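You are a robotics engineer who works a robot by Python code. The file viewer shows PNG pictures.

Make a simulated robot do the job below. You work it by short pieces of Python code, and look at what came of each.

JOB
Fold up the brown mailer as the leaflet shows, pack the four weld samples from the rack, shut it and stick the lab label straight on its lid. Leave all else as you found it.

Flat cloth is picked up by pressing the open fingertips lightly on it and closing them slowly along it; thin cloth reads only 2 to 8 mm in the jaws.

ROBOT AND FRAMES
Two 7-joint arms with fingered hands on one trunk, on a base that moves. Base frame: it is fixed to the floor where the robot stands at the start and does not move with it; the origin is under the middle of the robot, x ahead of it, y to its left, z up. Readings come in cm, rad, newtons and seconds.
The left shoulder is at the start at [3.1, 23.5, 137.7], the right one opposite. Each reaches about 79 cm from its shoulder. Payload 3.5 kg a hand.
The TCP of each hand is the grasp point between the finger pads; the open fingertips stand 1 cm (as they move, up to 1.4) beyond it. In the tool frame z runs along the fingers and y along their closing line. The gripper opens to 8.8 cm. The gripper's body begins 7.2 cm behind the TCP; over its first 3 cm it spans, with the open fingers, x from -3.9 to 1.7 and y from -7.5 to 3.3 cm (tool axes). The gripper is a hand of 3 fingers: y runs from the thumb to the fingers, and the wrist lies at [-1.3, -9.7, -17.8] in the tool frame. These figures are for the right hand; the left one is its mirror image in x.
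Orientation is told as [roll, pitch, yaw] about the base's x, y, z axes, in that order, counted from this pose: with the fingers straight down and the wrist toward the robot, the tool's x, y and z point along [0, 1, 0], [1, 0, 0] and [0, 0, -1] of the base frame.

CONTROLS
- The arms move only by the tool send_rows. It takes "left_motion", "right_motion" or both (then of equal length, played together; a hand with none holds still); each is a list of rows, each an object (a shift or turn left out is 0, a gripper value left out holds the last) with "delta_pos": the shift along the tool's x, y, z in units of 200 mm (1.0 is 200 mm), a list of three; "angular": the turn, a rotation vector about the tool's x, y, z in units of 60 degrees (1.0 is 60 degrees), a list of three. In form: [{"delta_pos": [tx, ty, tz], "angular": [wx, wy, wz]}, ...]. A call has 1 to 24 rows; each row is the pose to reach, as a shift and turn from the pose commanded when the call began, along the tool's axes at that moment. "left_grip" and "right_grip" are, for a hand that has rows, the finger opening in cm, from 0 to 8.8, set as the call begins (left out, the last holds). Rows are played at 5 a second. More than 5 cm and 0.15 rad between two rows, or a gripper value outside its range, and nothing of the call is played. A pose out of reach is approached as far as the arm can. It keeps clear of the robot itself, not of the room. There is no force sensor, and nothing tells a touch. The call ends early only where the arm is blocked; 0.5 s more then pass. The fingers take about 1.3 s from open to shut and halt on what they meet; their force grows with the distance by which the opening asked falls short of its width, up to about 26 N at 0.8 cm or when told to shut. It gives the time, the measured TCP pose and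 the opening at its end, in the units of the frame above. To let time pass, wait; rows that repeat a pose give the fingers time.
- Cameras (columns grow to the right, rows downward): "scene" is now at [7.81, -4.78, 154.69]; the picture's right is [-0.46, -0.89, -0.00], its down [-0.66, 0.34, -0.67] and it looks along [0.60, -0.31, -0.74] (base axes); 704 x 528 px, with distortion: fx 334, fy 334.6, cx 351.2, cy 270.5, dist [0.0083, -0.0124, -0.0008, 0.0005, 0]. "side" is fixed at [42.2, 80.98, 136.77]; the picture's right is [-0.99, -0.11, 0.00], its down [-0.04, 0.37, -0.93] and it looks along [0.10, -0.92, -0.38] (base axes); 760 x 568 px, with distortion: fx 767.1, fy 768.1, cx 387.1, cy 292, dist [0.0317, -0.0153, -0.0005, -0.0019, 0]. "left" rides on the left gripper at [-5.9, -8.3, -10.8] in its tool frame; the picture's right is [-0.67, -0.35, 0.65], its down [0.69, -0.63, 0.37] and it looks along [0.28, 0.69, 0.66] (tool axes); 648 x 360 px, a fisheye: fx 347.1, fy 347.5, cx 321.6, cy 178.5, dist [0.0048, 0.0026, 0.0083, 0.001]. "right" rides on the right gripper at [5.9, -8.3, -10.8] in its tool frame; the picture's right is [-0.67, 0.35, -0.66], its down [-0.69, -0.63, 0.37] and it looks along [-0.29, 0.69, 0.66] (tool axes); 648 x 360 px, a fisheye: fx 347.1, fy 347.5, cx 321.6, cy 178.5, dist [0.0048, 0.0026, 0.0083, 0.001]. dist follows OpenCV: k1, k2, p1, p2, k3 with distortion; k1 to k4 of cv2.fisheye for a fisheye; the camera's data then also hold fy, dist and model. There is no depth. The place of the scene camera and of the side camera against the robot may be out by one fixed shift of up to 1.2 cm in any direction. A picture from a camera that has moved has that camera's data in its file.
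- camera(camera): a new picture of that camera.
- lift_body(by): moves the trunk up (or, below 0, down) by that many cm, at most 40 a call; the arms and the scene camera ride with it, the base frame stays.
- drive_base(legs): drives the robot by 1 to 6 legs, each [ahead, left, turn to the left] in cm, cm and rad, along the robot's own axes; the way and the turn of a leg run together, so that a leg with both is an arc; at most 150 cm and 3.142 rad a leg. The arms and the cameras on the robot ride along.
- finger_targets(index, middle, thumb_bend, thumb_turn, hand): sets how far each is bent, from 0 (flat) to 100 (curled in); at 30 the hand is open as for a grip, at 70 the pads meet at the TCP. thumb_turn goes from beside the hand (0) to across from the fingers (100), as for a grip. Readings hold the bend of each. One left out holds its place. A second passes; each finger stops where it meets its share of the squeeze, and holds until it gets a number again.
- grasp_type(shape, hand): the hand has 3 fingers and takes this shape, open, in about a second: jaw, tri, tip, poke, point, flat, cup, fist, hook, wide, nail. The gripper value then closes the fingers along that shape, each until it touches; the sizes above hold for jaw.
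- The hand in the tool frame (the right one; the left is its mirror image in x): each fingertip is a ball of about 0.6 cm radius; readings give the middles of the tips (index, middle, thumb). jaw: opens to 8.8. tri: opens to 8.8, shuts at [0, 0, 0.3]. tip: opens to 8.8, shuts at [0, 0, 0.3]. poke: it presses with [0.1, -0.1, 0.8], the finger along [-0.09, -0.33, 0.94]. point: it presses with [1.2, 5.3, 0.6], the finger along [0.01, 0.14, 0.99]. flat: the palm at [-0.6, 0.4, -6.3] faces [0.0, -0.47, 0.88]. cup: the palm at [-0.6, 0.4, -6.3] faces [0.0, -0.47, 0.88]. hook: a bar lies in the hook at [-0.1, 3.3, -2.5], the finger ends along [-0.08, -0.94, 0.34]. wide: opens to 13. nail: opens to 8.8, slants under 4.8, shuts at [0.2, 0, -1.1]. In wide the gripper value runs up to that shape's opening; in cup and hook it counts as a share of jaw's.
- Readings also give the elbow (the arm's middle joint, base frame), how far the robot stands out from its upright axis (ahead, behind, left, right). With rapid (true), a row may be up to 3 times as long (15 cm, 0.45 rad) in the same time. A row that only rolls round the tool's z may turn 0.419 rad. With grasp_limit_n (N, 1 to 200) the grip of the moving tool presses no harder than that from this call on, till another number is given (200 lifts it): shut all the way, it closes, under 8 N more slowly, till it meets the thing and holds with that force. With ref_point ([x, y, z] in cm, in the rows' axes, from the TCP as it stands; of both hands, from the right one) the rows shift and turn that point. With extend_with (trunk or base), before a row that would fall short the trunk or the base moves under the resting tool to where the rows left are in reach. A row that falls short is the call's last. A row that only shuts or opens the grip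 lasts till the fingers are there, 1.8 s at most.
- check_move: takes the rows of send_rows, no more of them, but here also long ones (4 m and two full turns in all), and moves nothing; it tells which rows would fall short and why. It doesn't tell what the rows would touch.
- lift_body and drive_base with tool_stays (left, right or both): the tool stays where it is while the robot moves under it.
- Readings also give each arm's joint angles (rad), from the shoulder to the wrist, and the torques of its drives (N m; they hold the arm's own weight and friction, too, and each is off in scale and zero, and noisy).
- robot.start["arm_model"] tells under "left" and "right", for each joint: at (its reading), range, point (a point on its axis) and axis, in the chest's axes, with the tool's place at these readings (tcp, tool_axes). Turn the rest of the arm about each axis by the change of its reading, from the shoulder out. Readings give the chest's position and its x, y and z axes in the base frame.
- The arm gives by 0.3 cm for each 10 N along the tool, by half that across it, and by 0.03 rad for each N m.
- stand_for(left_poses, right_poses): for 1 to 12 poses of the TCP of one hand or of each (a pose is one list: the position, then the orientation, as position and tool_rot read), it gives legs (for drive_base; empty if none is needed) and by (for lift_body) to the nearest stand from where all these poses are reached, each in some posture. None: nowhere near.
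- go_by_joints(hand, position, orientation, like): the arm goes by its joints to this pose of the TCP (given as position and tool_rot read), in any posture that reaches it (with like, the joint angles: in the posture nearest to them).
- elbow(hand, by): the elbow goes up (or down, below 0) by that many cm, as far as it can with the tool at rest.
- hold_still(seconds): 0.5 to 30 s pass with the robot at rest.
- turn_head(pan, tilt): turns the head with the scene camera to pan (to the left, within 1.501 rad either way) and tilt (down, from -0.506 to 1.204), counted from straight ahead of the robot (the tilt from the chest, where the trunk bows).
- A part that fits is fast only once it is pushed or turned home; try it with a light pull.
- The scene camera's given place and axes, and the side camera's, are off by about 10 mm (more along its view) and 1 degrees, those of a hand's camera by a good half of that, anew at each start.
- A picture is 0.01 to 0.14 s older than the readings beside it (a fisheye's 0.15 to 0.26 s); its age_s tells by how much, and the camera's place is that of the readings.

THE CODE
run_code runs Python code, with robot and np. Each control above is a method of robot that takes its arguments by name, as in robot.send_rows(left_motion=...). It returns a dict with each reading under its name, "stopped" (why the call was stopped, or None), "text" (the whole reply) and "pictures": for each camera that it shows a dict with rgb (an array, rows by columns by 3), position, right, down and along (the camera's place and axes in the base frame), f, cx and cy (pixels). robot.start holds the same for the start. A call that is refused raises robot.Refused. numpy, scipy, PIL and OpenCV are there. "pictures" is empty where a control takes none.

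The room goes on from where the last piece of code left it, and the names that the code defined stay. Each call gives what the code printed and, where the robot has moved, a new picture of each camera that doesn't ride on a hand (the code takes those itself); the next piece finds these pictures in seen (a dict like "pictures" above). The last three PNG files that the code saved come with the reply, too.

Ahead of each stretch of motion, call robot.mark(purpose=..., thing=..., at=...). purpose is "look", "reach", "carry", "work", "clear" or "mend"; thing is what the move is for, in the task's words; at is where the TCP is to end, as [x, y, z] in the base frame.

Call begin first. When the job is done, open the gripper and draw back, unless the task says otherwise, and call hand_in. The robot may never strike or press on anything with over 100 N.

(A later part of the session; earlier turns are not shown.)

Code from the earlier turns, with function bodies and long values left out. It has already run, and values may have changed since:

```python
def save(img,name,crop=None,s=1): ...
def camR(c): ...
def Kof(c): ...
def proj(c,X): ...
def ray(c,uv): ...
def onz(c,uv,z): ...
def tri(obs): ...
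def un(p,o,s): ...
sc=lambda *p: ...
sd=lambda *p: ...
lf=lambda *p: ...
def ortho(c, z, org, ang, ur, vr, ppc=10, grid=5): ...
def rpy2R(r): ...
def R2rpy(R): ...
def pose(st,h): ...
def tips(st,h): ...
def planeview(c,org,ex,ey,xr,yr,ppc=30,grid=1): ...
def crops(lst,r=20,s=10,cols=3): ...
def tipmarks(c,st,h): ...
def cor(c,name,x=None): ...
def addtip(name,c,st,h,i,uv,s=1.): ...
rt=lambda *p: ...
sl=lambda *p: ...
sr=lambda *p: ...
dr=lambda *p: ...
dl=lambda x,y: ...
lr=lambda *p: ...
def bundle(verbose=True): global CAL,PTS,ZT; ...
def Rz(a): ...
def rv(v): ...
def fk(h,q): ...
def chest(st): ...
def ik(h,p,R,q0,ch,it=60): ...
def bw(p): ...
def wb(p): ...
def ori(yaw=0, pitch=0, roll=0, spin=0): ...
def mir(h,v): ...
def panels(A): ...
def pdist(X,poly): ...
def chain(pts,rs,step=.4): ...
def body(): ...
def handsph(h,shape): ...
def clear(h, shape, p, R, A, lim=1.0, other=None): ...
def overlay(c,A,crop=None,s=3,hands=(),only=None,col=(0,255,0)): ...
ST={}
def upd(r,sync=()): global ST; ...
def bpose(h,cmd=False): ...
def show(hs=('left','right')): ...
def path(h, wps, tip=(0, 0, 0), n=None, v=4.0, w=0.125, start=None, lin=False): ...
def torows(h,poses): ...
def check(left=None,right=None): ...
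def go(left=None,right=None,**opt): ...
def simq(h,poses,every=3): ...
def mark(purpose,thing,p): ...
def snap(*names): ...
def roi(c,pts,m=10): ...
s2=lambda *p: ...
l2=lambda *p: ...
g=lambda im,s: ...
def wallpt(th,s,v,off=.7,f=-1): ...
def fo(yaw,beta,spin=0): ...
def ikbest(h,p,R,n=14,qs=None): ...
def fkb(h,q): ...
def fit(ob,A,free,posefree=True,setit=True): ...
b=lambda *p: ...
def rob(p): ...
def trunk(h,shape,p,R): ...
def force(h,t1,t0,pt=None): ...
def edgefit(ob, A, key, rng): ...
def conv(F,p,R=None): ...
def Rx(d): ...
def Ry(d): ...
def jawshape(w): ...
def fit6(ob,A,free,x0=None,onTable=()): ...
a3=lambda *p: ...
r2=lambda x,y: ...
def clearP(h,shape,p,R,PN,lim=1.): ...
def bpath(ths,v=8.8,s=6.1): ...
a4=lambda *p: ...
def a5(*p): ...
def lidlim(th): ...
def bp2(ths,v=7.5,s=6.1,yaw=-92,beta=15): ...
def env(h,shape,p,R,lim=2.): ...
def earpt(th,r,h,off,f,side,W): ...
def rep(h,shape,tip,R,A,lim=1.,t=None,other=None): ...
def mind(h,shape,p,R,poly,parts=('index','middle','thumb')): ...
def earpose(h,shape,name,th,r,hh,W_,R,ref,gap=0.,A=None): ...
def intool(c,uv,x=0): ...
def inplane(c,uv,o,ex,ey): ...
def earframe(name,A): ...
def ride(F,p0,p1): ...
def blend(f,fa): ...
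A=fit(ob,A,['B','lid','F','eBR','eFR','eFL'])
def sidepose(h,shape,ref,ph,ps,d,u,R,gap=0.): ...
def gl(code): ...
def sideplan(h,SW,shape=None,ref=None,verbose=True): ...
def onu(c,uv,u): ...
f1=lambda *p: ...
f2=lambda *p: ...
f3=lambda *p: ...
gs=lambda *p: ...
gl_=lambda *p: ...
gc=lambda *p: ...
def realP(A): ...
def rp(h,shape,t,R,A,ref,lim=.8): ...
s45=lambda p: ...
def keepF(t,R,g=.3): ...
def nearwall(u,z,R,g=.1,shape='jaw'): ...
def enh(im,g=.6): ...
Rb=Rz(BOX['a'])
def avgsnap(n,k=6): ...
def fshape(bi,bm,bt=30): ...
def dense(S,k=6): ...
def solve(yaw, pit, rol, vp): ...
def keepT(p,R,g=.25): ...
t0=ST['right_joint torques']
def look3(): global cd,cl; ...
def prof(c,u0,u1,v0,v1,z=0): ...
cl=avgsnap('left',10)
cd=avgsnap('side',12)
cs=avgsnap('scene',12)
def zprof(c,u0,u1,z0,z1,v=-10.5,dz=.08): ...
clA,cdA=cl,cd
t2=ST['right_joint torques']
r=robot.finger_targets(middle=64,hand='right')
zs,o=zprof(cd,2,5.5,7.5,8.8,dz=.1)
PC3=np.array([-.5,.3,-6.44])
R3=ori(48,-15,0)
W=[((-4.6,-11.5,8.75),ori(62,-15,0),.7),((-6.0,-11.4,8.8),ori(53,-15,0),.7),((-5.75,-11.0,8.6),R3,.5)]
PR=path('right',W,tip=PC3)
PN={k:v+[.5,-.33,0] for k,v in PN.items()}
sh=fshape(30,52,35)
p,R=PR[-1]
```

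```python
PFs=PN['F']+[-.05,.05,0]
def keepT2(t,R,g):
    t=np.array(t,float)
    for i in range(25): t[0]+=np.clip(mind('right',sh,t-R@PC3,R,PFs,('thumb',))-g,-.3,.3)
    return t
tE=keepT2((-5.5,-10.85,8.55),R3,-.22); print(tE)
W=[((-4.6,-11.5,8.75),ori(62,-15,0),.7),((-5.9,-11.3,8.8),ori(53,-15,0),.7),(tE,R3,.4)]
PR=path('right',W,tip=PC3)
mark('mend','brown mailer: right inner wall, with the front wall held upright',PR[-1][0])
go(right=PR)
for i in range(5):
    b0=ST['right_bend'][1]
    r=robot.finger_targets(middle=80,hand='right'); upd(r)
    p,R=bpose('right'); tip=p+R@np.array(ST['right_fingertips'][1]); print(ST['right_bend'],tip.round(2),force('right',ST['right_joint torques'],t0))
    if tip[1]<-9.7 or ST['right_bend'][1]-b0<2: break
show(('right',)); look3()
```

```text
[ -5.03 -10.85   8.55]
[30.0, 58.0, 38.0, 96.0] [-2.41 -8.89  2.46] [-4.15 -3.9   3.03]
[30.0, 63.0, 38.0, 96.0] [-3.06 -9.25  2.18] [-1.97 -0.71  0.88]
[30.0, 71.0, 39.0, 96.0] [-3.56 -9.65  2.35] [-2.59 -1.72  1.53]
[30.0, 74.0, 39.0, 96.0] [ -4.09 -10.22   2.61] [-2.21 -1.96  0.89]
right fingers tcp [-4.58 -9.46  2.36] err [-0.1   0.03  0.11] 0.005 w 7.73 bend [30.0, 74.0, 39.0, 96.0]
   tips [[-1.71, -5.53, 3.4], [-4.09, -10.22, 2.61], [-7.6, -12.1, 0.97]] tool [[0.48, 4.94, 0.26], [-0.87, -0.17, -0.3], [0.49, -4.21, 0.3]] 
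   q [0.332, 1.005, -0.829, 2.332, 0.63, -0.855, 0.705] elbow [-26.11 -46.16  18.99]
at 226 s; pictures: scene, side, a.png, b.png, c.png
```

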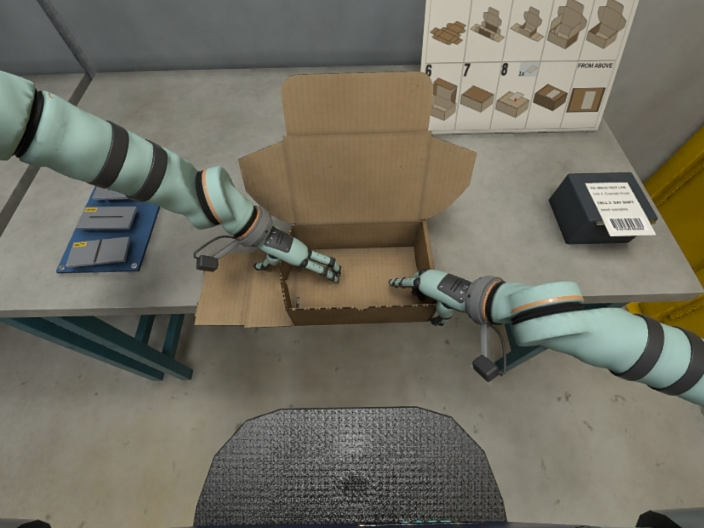

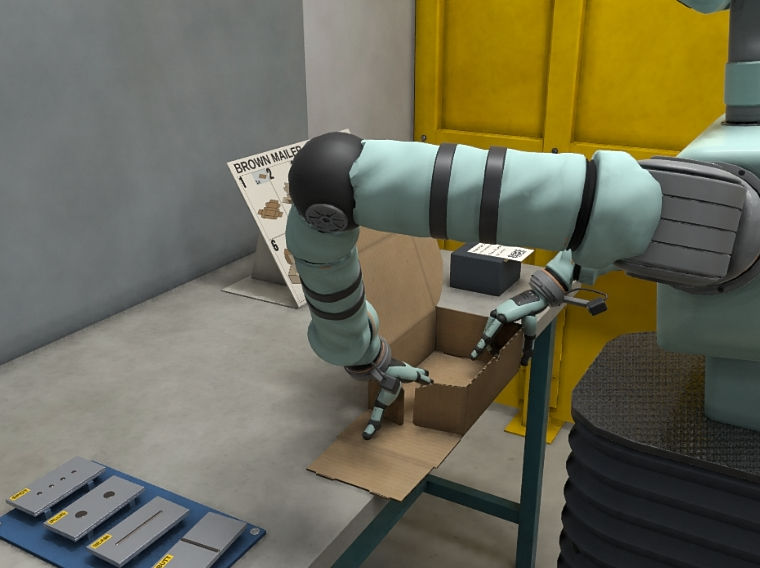

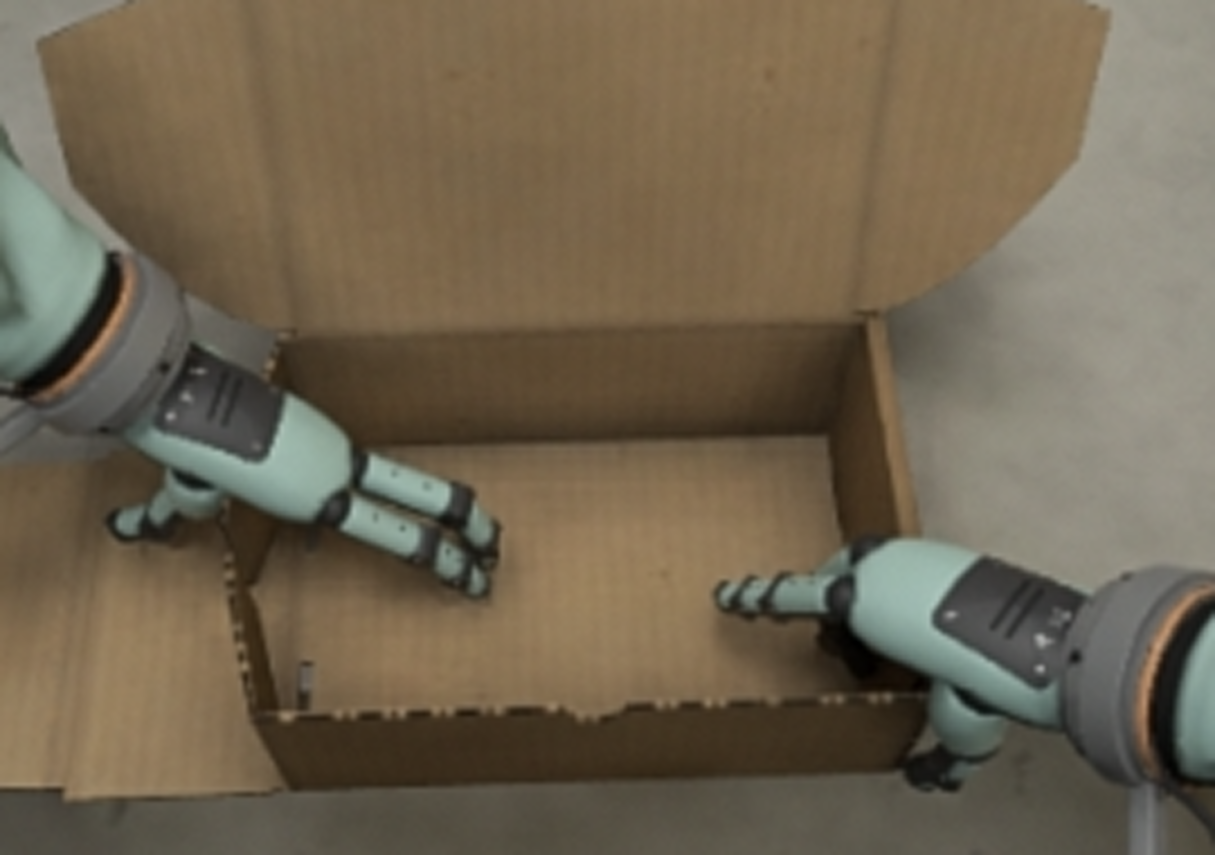

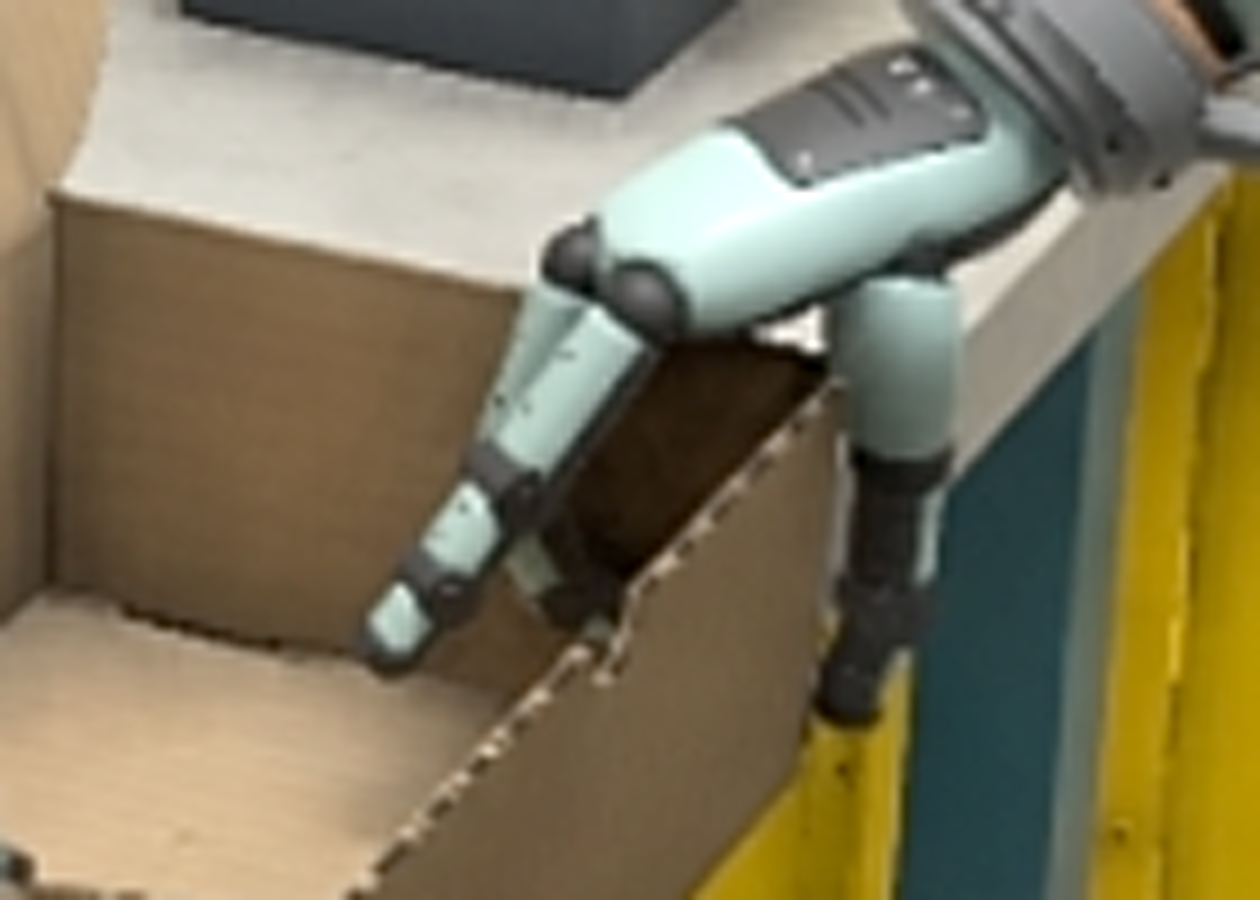

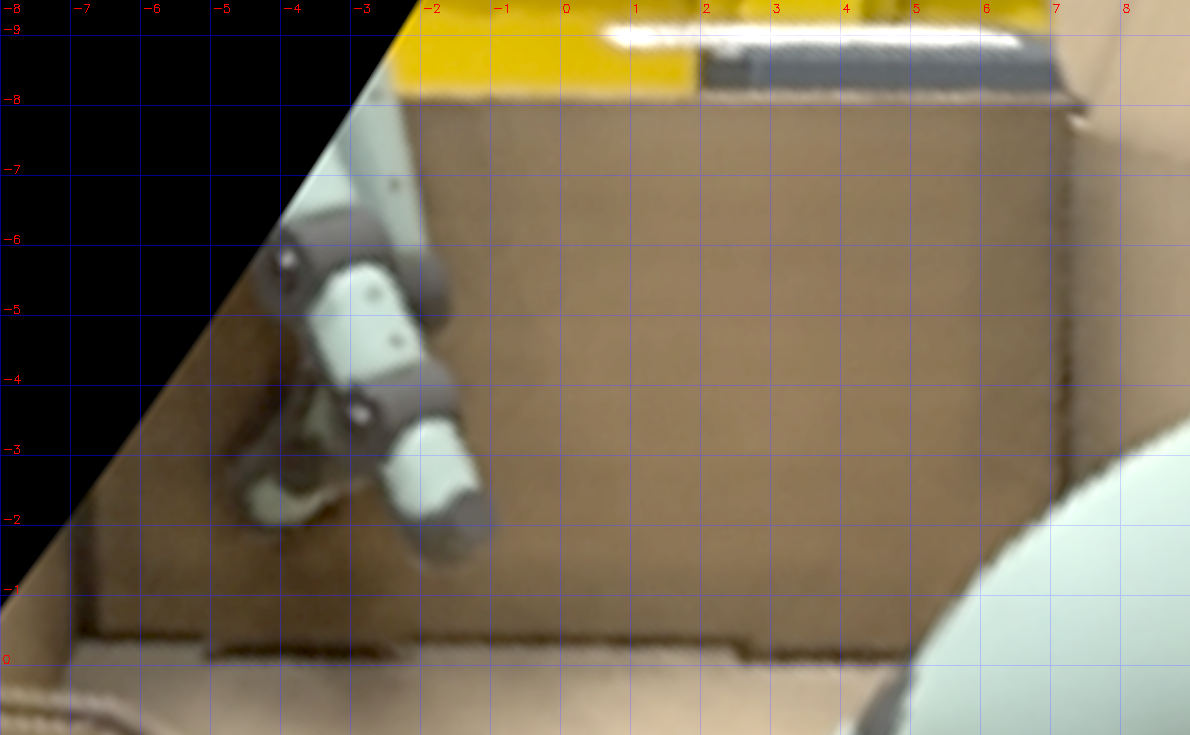

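```python
def sliver(show_=True):
    global cs
    cs=avgsnap('scene',8)
    for nm,a in [('left slot',(-3.3,-2.5,10.1,11.5)),('right slot',(3.4,5.2,-11.1,-9.7)),('right back',(6.2,7,-11.1,-9.7))]:
        vs,o=prof(cs,*a); print(nm,' '.join('%.1f:%d/%d'%(v,x[0],x[2]) for v,x in list(zip(vs,o))[::2]))
    im=planeview(cs,bw((0,0,0)),Rb@[0,-1,0],Rb@[-1,0,0],(8,14),(-8.5,0),110,1)
    return enh(im,1)
s0=sliver()
t3=ST['right_joint torques']
p,R=bpose('right',True); R4=ori(48,-13,-5)
PR=path('right',[(p+R@PC3+[0,-.05,0],R4,.25)],tip=PC3,n=4)
mark('work','brown mailer: right inner wall out against the ears',PR[-1][0])
go(right=PR); print('click' in ST['text'].lower())
show(); print(force('right',ST['right_joint torques'],t3)); look3()
s1=sliver(); save(np.hstack([s0,s1]),'b.png')
```

```text
left slot 10.1:124/79 10.2:123/82 10.3:118/83 10.4:111/83 10.5:106/83 10.6:102/84 10.7:99/81 10.8:88/68 10.9:82/57 11.0:87/59 11.1:91/59 11.2:90/57 11.3:88/54 11.4:87/53 11.5:88/55
right slot -11.1:63/29 -11.0:61/28 -10.9:59/27 -10.8:56/25 -10.7:53/23 -10.6:50/21 -10.5:54/25 -10.4:70/40 -10.3:90/58 -10.2:100/66 -10.1:101/66 -10.0:103/65 -9.9:104/66 -9.8:106/67 -9.7:108/68
right back -11.1:61/28 -11.0:59/28 -10.9:57/26 -10.8:55/25 -10.7:51/22 -10.6:49/20 -10.5:56/27 -10.4:70/41 -10.3:85/54 -10.2:95/62 -10.1:97/63 -10.0:97/62 -9.9:97/62 -9.8:97/62 -9.7:97/61
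False
left wide tcp [ 2.19 10.9  -0.74] err [-0.16 -0.12  0.71] 0.016 w 13.0 bend [13.0, 15.0, 0.0, 100.0]
   tips [[0.47, 4.01, 0.57], [2.0, 3.75, 0.56], [3.31, 17.91, 0.55]] tool [[-0.52, 7.09, -1.24], [1.03, 7.09, -1.21], [-0.06, -7.09, -1.37]] 
   q [1.726, 0.745, -2.255, 1.686, -0.131, 0.386, 1.138] elbow [-4.36 35.07 40.  ]
right fingers tcp [-4.05 -9.84  2.26] err [0.16 0.24 0.07] 0.006 w 7.67 bend [30.0, 73.0, 40.0, 97.0]
   tips [[-1.14, -5.9, 3.1], [-3.46, -10.46, 2.49], [-7.07, -12.64, 1.09]] tool [[0.48, 4.94, 0.26], [-0.87, -0.01, -0.17], [0.39, -4.26, 0.17]] 
   q [0.33, 0.976, -0.829, 2.354, 0.586, -0.979, 0.738] elbow [-26.14 -45.62  17.95]
[0.21 2.93 1.15]
left slot 10.1:120/81 10.2:117/83 10.3:111/85 10.4:105/85 10.5:104/86 10.6:99/81 10.7:92/70 10.8:88/62 10.9:89/59 11.0:89/57 11.1:88/55 11.2:86/52 11.3:86/52 11.4:87/54 11.5:88/56
right slot -11.1:59/27 -11.0:56/25 -10.9:52/24 -10.8:50/24 -10.7:54/30 -10.6:67/43 -10.5:82/58 -10.4:93/66 -10.3:96/66 -10.2:98/65 -10.1:100/65 -10.0:104/66 -9.9:107/67 -9.8:109/69 -9.7:112/70
right back -11.1:56/25 -11.0:53/24 -10.9:50/23 -10.8:46/20 -10.7:46/21 -10.6:50/25 -10.5:64/38 -10.4:81/53 -10.3:93/62 -10.2:94/62 -10.1:96/62 -10.0:97/62 -9.9:99/62 -9.8:99/63 -9.7:99/63
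at 228 s; pictures: scene, side, a.png, c.png, b.png
```

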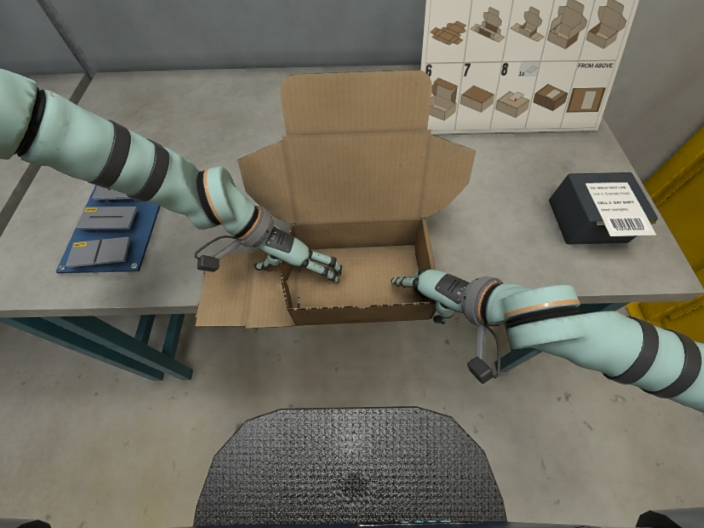

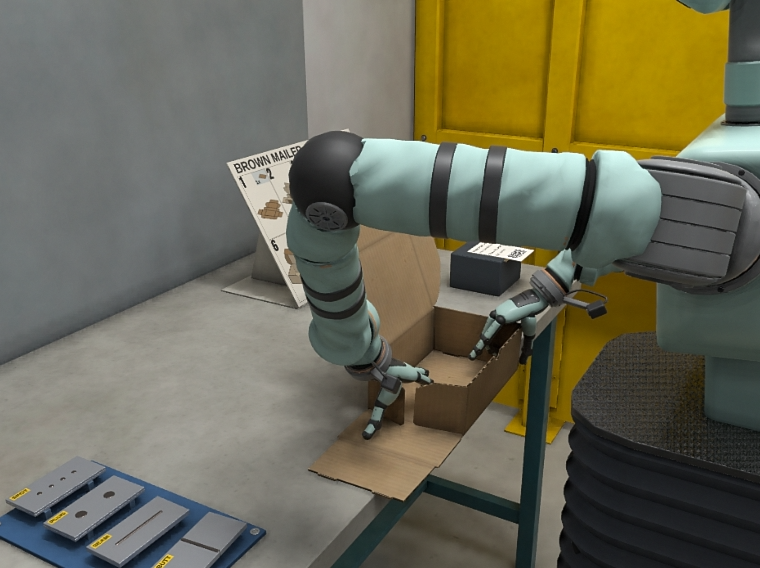

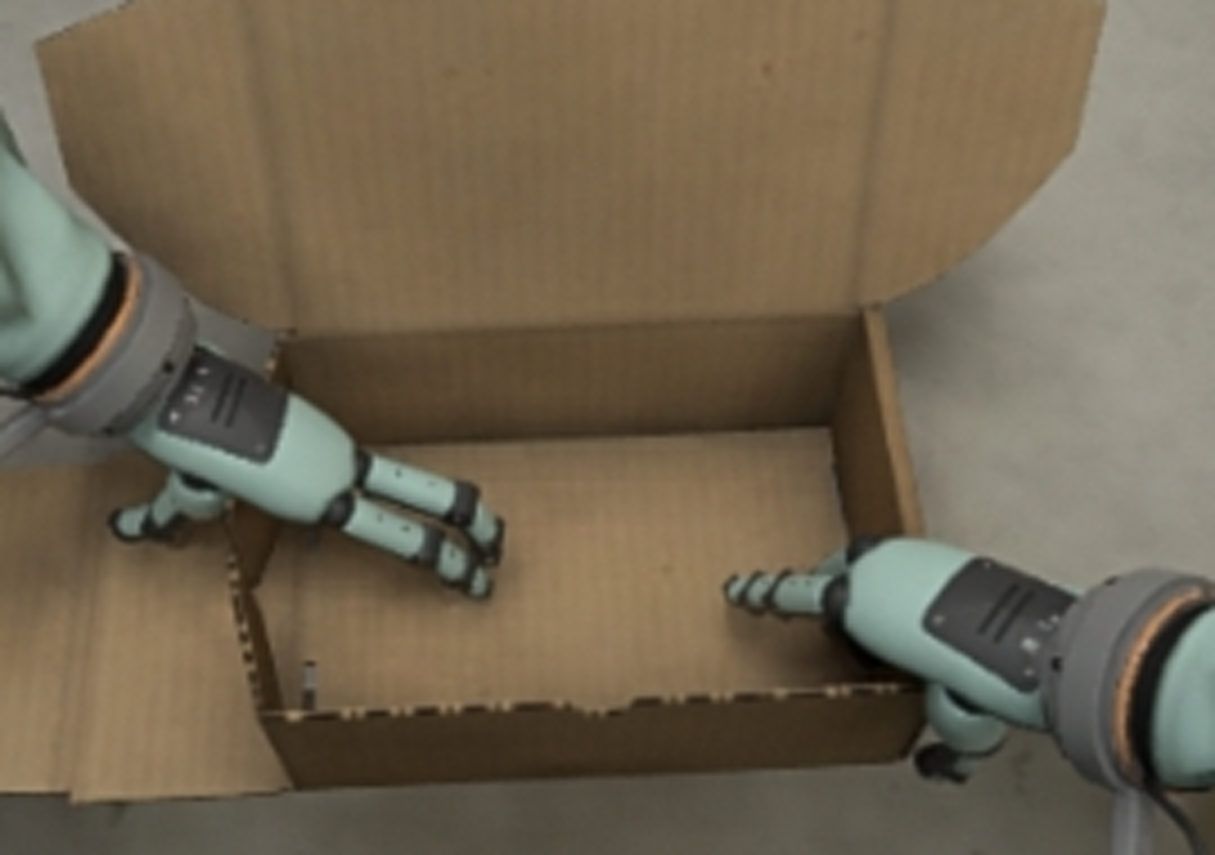

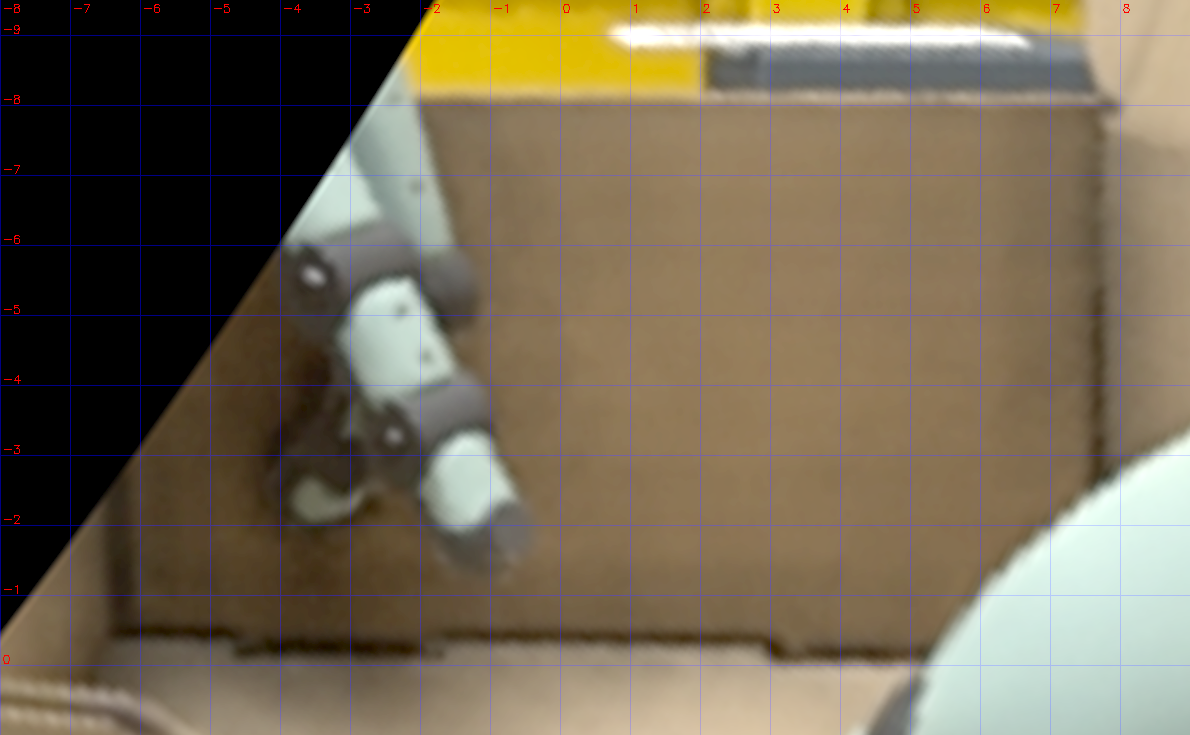

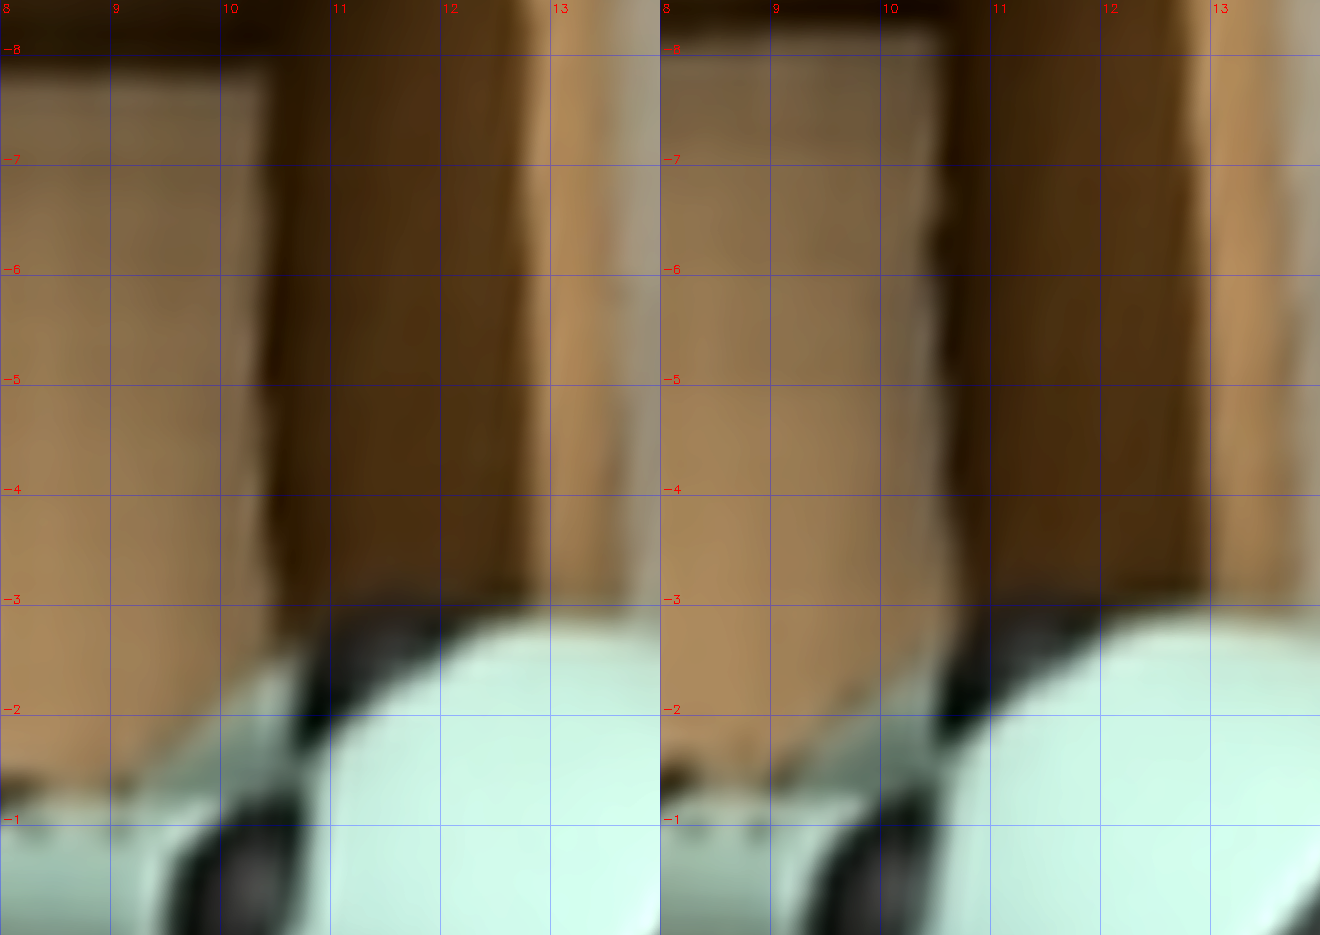

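```python
def meas():
    zs,o=zprof(cd,2.5,6,7.5,8.8,dz=.1); print('top',' '.join('%.1f:%d/%d'%(z,x@[.3,.59,.11],x[0]-x[2]) for z,x in zip(zs,o)))
    zs,o=zprof(cd,1.2,2.6,-.3,1,dz=.1); print('gap',' '.join('%.1f:%d'%(z,x@[.3,.59,.11]) for z,x in zip(zs,o)))
    zs,o=zprof(cd,4,5.8,-.3,1,dz=.1); print('tab',' '.join('%.1f:%d'%(z,x@[.3,.59,.11]) for z,x in zip(zs,o)))
meas()
p,R=bpose('right',True)
PR=path('right',[(p+[-.1,-.15,-.6],R,.3),(p+[-.15,-.15,-1.65],R,.22)])
mark('work','brown mailer: press the top of the right inner wall down',PR[-1][0])
go(right=PR); print('click' in ST['text'].lower(),ST['text'][:60])
show(); print(force('right',ST['right_joint torques'],t3)); look3(); meas()
s1=sliver()
```

```text
top 7.5:62/40 7.6:63/39 7.7:64/39 7.8:62/38 7.9:58/38 8.0:56/37 8.1:66/36 8.2:98/32 8.3:139/28 8.4:166/22 8.5:170/17 8.6:166/14 8.7:164/13 8.8:164/12
gap -0.3:99 -0.2:99 -0.1:96 0.0:89 0.1:78 0.2:62 0.3:43 0.4:32 0.5:32 0.6:38 0.7:41 0.8:42 0.9:47
tab -0.3:106 -0.2:106 -0.1:89 0.0:50 0.1:19 0.2:13 0.3:24 0.4:35 0.5:39 0.6:40 0.7:39 0.8:40 0.9:40
False clock: 229.4
left_position: [49.88, -13.54, 79.59]
left_tool
left wide tcp [ 2.21 10.92 -0.73] err [-0.14 -0.09  0.72] 0.015 w 13.0 bend [13.0, 15.0, 0.0, 100.0]
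   tips [[0.5, 4.03, 0.57], [1.86, 3.65, 0.6], [3.27, 17.94, 0.51]] tool [[-0.52, 7.09, -1.24], [0.88, 7.24, -1.26], [-0.12, -7.09, -1.3]] 
   q [1.728, 0.744, -2.255, 1.686, -0.129, 0.38, 1.141] elbow [-4.41 34.88 40.17]
right fingers tcp [ -4.33 -10.01   1.13] err [0.03 0.22 0.59] 0.008 w 7.67 bend [30.0, 73.0, 40.0, 97.0]
   tips [[-1.42, -6.06, 1.97], [-3.64, -10.56, 1.37], [-7.33, -12.82, -0.05]] tool [[0.48, 4.94, 0.26], [-0.9, 0.1, -0.14], [0.39, -4.26, 0.17]] 
   q [0.307, 0.962, -0.841, 2.327, 0.548, -0.949, 0.717] elbow [-26.99 -45.39  17.49]
[0.89 4.22 7.93]
top 7.5:63/40 7.6:64/40 7.7:64/39 7.8:62/39 7.9:58/38 8.0:57/38 8.1:71/36 8.2:105/33 8.3:144/28 8.4:168/22 8.5:170/17 8.6:167/14 8.7:164/12 8.8:164/12
gap -0.3:92 -0.2:94 -0.1:91 0.0:85 0.1:79 0.2:68 0.3:49 0.4:35 0.5:34 0.6:40 0.7:43 0.8:44 0.9:44
tab -0.3:107 -0.2:108 -0.1:90 0.0:51 0.1:19 0.2:15 0.3:26 0.4:35 0.5:39 0.6:39 0.7:40 0.8:40 0.9:41
left slot 10.1:117/78 10.2:115/81 10.3:112/84 10.4:109/87 10.5:105/87 10.6:101/83 10.7:96/75 10.8:91/65 10.9:89/60 11.0:87/56 11.1:85/53 11.2:84/52 11.3:84/52 11.4:86/54 11.5:85/53
right slot -11.1:58/26 -11.0:55/25 -10.9:51/23 -10.8:49/23 -10.7:52/28 -10.6:65/42 -10.5:84/59 -10.4:95/68 -10.3:99/68 -10.2:101/66 -10.1:103/66 -10.0:105/67 -9.9:108/68 -9.8:110/69 -9.7:112/70
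right back -11.1:55/24 -11.0:52/23 -10.9:50/22 -10.8:46/19 -10.7:47/20 -10.6:57/31 -10.5:72/45 -10.4:85/56 -10.3:94/63 -10.2:97/64 -10.1:98/63 -10.0:99/64 -9.9:100/64 -9.8:101/65 -9.7:101/64
at 229 s; pictures: scene, side, a.png, b.png, c.png
```

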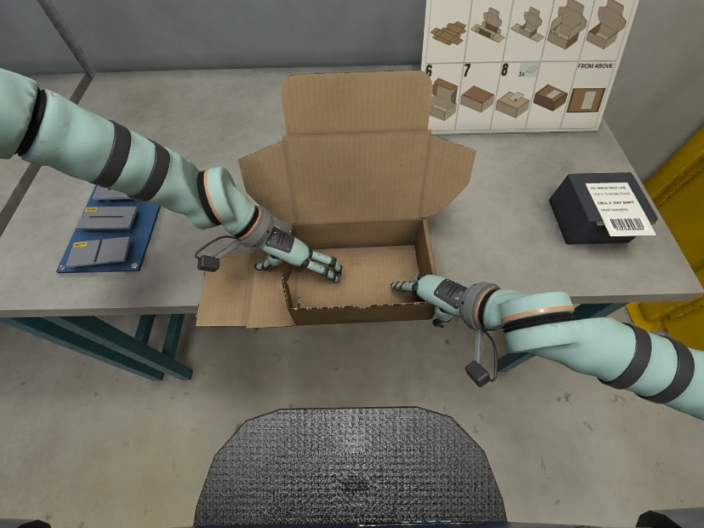

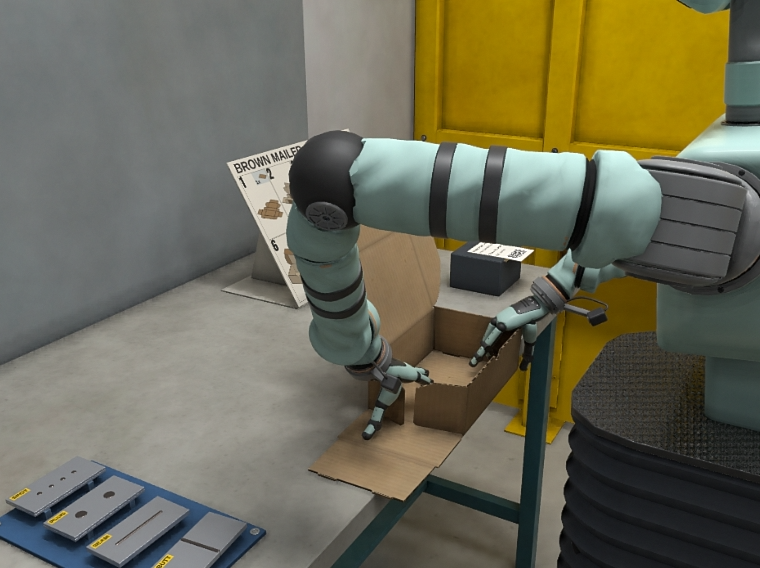

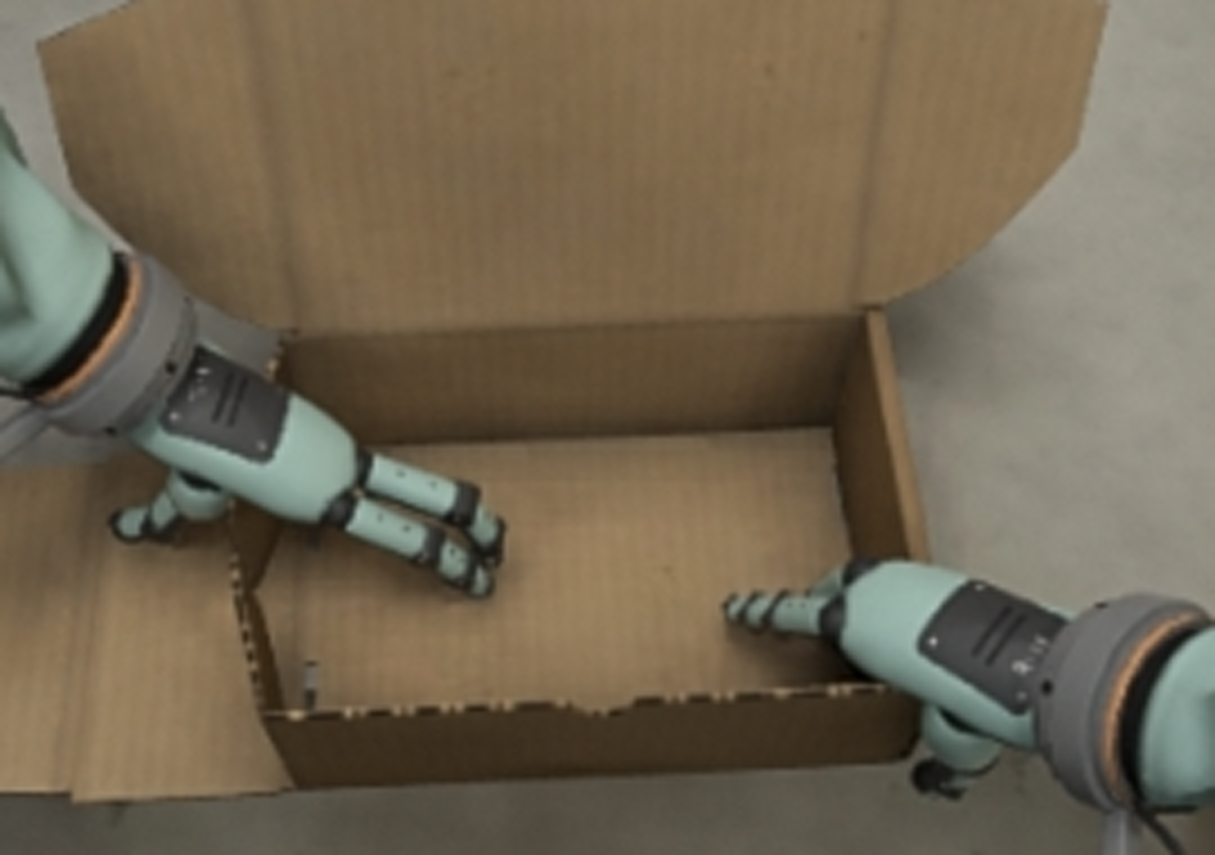

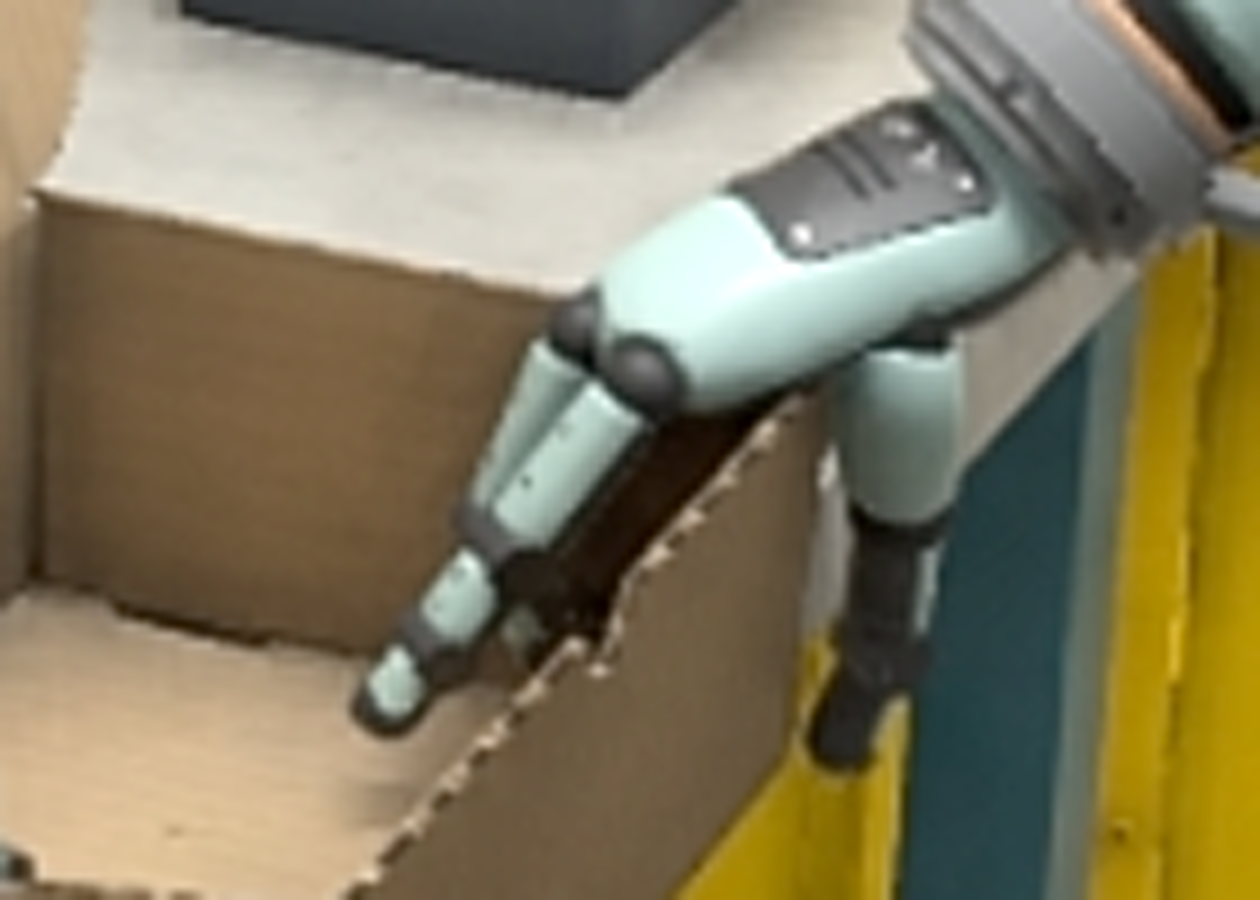

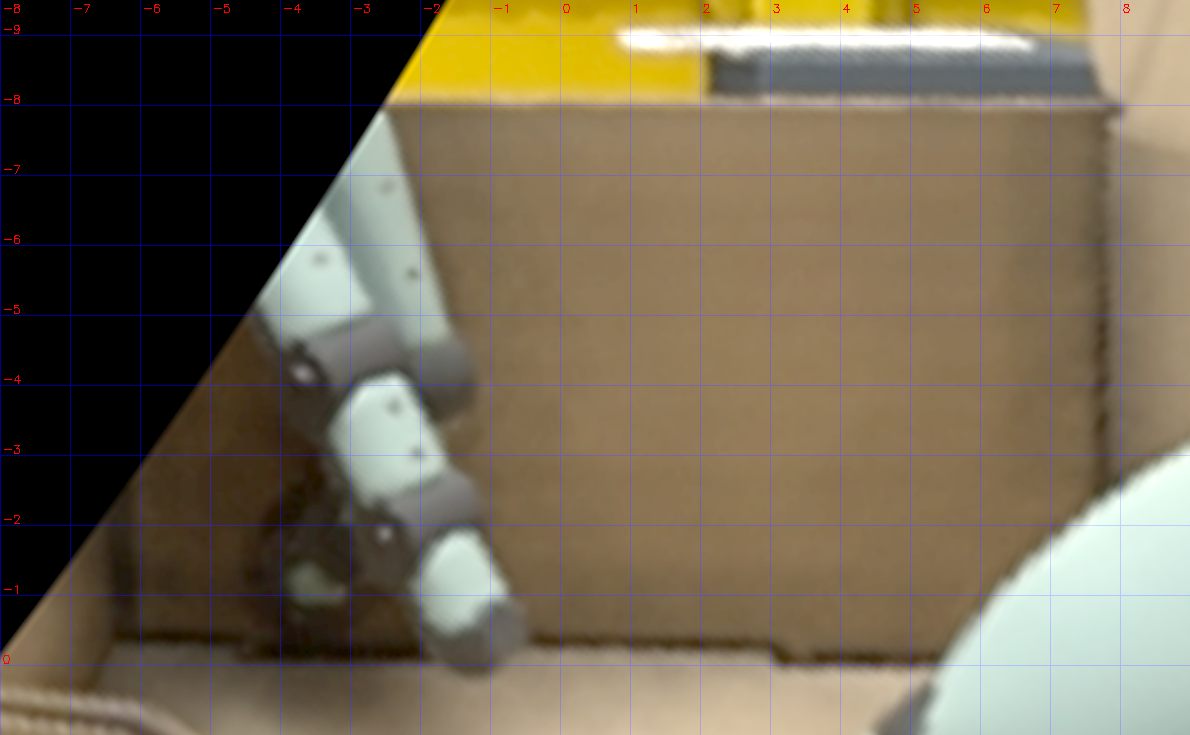

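```python
p,R=bpose('right',True)
PR=path('right',[(p+[-.1,0,-1.05],R,.22)])
mark('work','brown mailer: press the top of the right inner wall down',PR[-1][0])
go(right=PR); print('click' in ST['text'].lower(),ST['text'][:60])
show(); print(force('right',ST['right_joint torques'],t3)); look3(); meas()
s1=sliver()
```

```text
False clock: 230.8
left_position: [49.86, -13.5, 79.61]
left_tool_
left wide tcp [ 2.18 10.95 -0.71] err [-0.17 -0.07  0.74] 0.017 w 12.93 bend [13.0, 15.0, 0.0, 100.0]
   tips [[0.46, 4.06, 0.6], [1.83, 3.62, 0.47], [3.24, 17.97, 0.51]] tool [[-0.52, 7.09, -1.24], [0.9, 7.29, -1.09], [-0.12, -7.09, -1.3]] 
   q [1.726, 0.74, -2.255, 1.679, -0.131, 0.391, 1.138] elbow [-4.4  34.75 40.02]
right fingers tcp [-4.45 -9.84  0.81] err [0.   0.39 1.32] 0.014 w 7.67 bend [30.0, 74.0, 40.0, 97.0]
   tips [[-1.56, -5.88, 1.61], [-3.83, -10.48, 1.1], [-7.51, -12.49, -0.34]] tool [[0.48, 4.94, 0.26], [-0.92, 0.0, -0.21], [0.56, -4.16, 0.18]] 
   q [0.309, 0.955, -0.846, 2.318, 0.545, -0.953, 0.712] elbow [-26.24 -45.05  17.35]
[ 0.95  4.83 26.53]
top 7.5:64/40 7.6:64/39 7.7:62/39 7.8:59/39 7.9:57/39 8.0:65/40 8.1:90/38 8.2:126/34 8.3:156/29 8.4:169/23 8.5:169/17 8.6:166/14 8.7:164/12 8.8:164/12
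gap -0.3:98 -0.2:98 -0.1:93 0.0:84 0.1:76 0.2:66 0.3:52 0.4:41 0.5:38 0.6:41 0.7:43 0.8:44 0.9:44
tab -0.3:106 -0.2:107 -0.1:89 0.0:51 0.1:23 0.2:21 0.3:32 0.4:39 0.5:40 0.6:41 0.7:41 0.8:41 0.9:42
left slot 10.1:115/76 10.2:114/82 10.3:113/87 10.4:113/93 10.5:111/92 10.6:102/83 10.7:94/71 10.8:93/66 10.9:93/62 11.0:94/60 11.1:92/57 11.2:89/54 11.3:90/55 11.4:91/57 11.5:90/57
right slot -11.1:59/27 -11.0:56/26 -10.9:52/24 -10.8:49/23 -10.7:50/25 -10.6:62/37 -10.5:80/55 -10.4:93/65 -10.3:98/67 -10.2:99/66 -10.1:101/65 -10.0:103/65 -9.9:106/67 -9.8:108/68 -9.7:111/69
right back -11.1:56/25 -11.0:53/23 -10.9:51/22 -10.8:47/20 -10.7:46/20 -10.6:56/30 -10.5:71/45 -10.4:84/56 -10.3:92/61 -10.2:95/63 -10.1:96/62 -10.0:98/63 -9.9:99/64 -9.8:100/64 -9.7:101/64
at 231 s; pictures: scene, side, a.png, b.png, c.png
```

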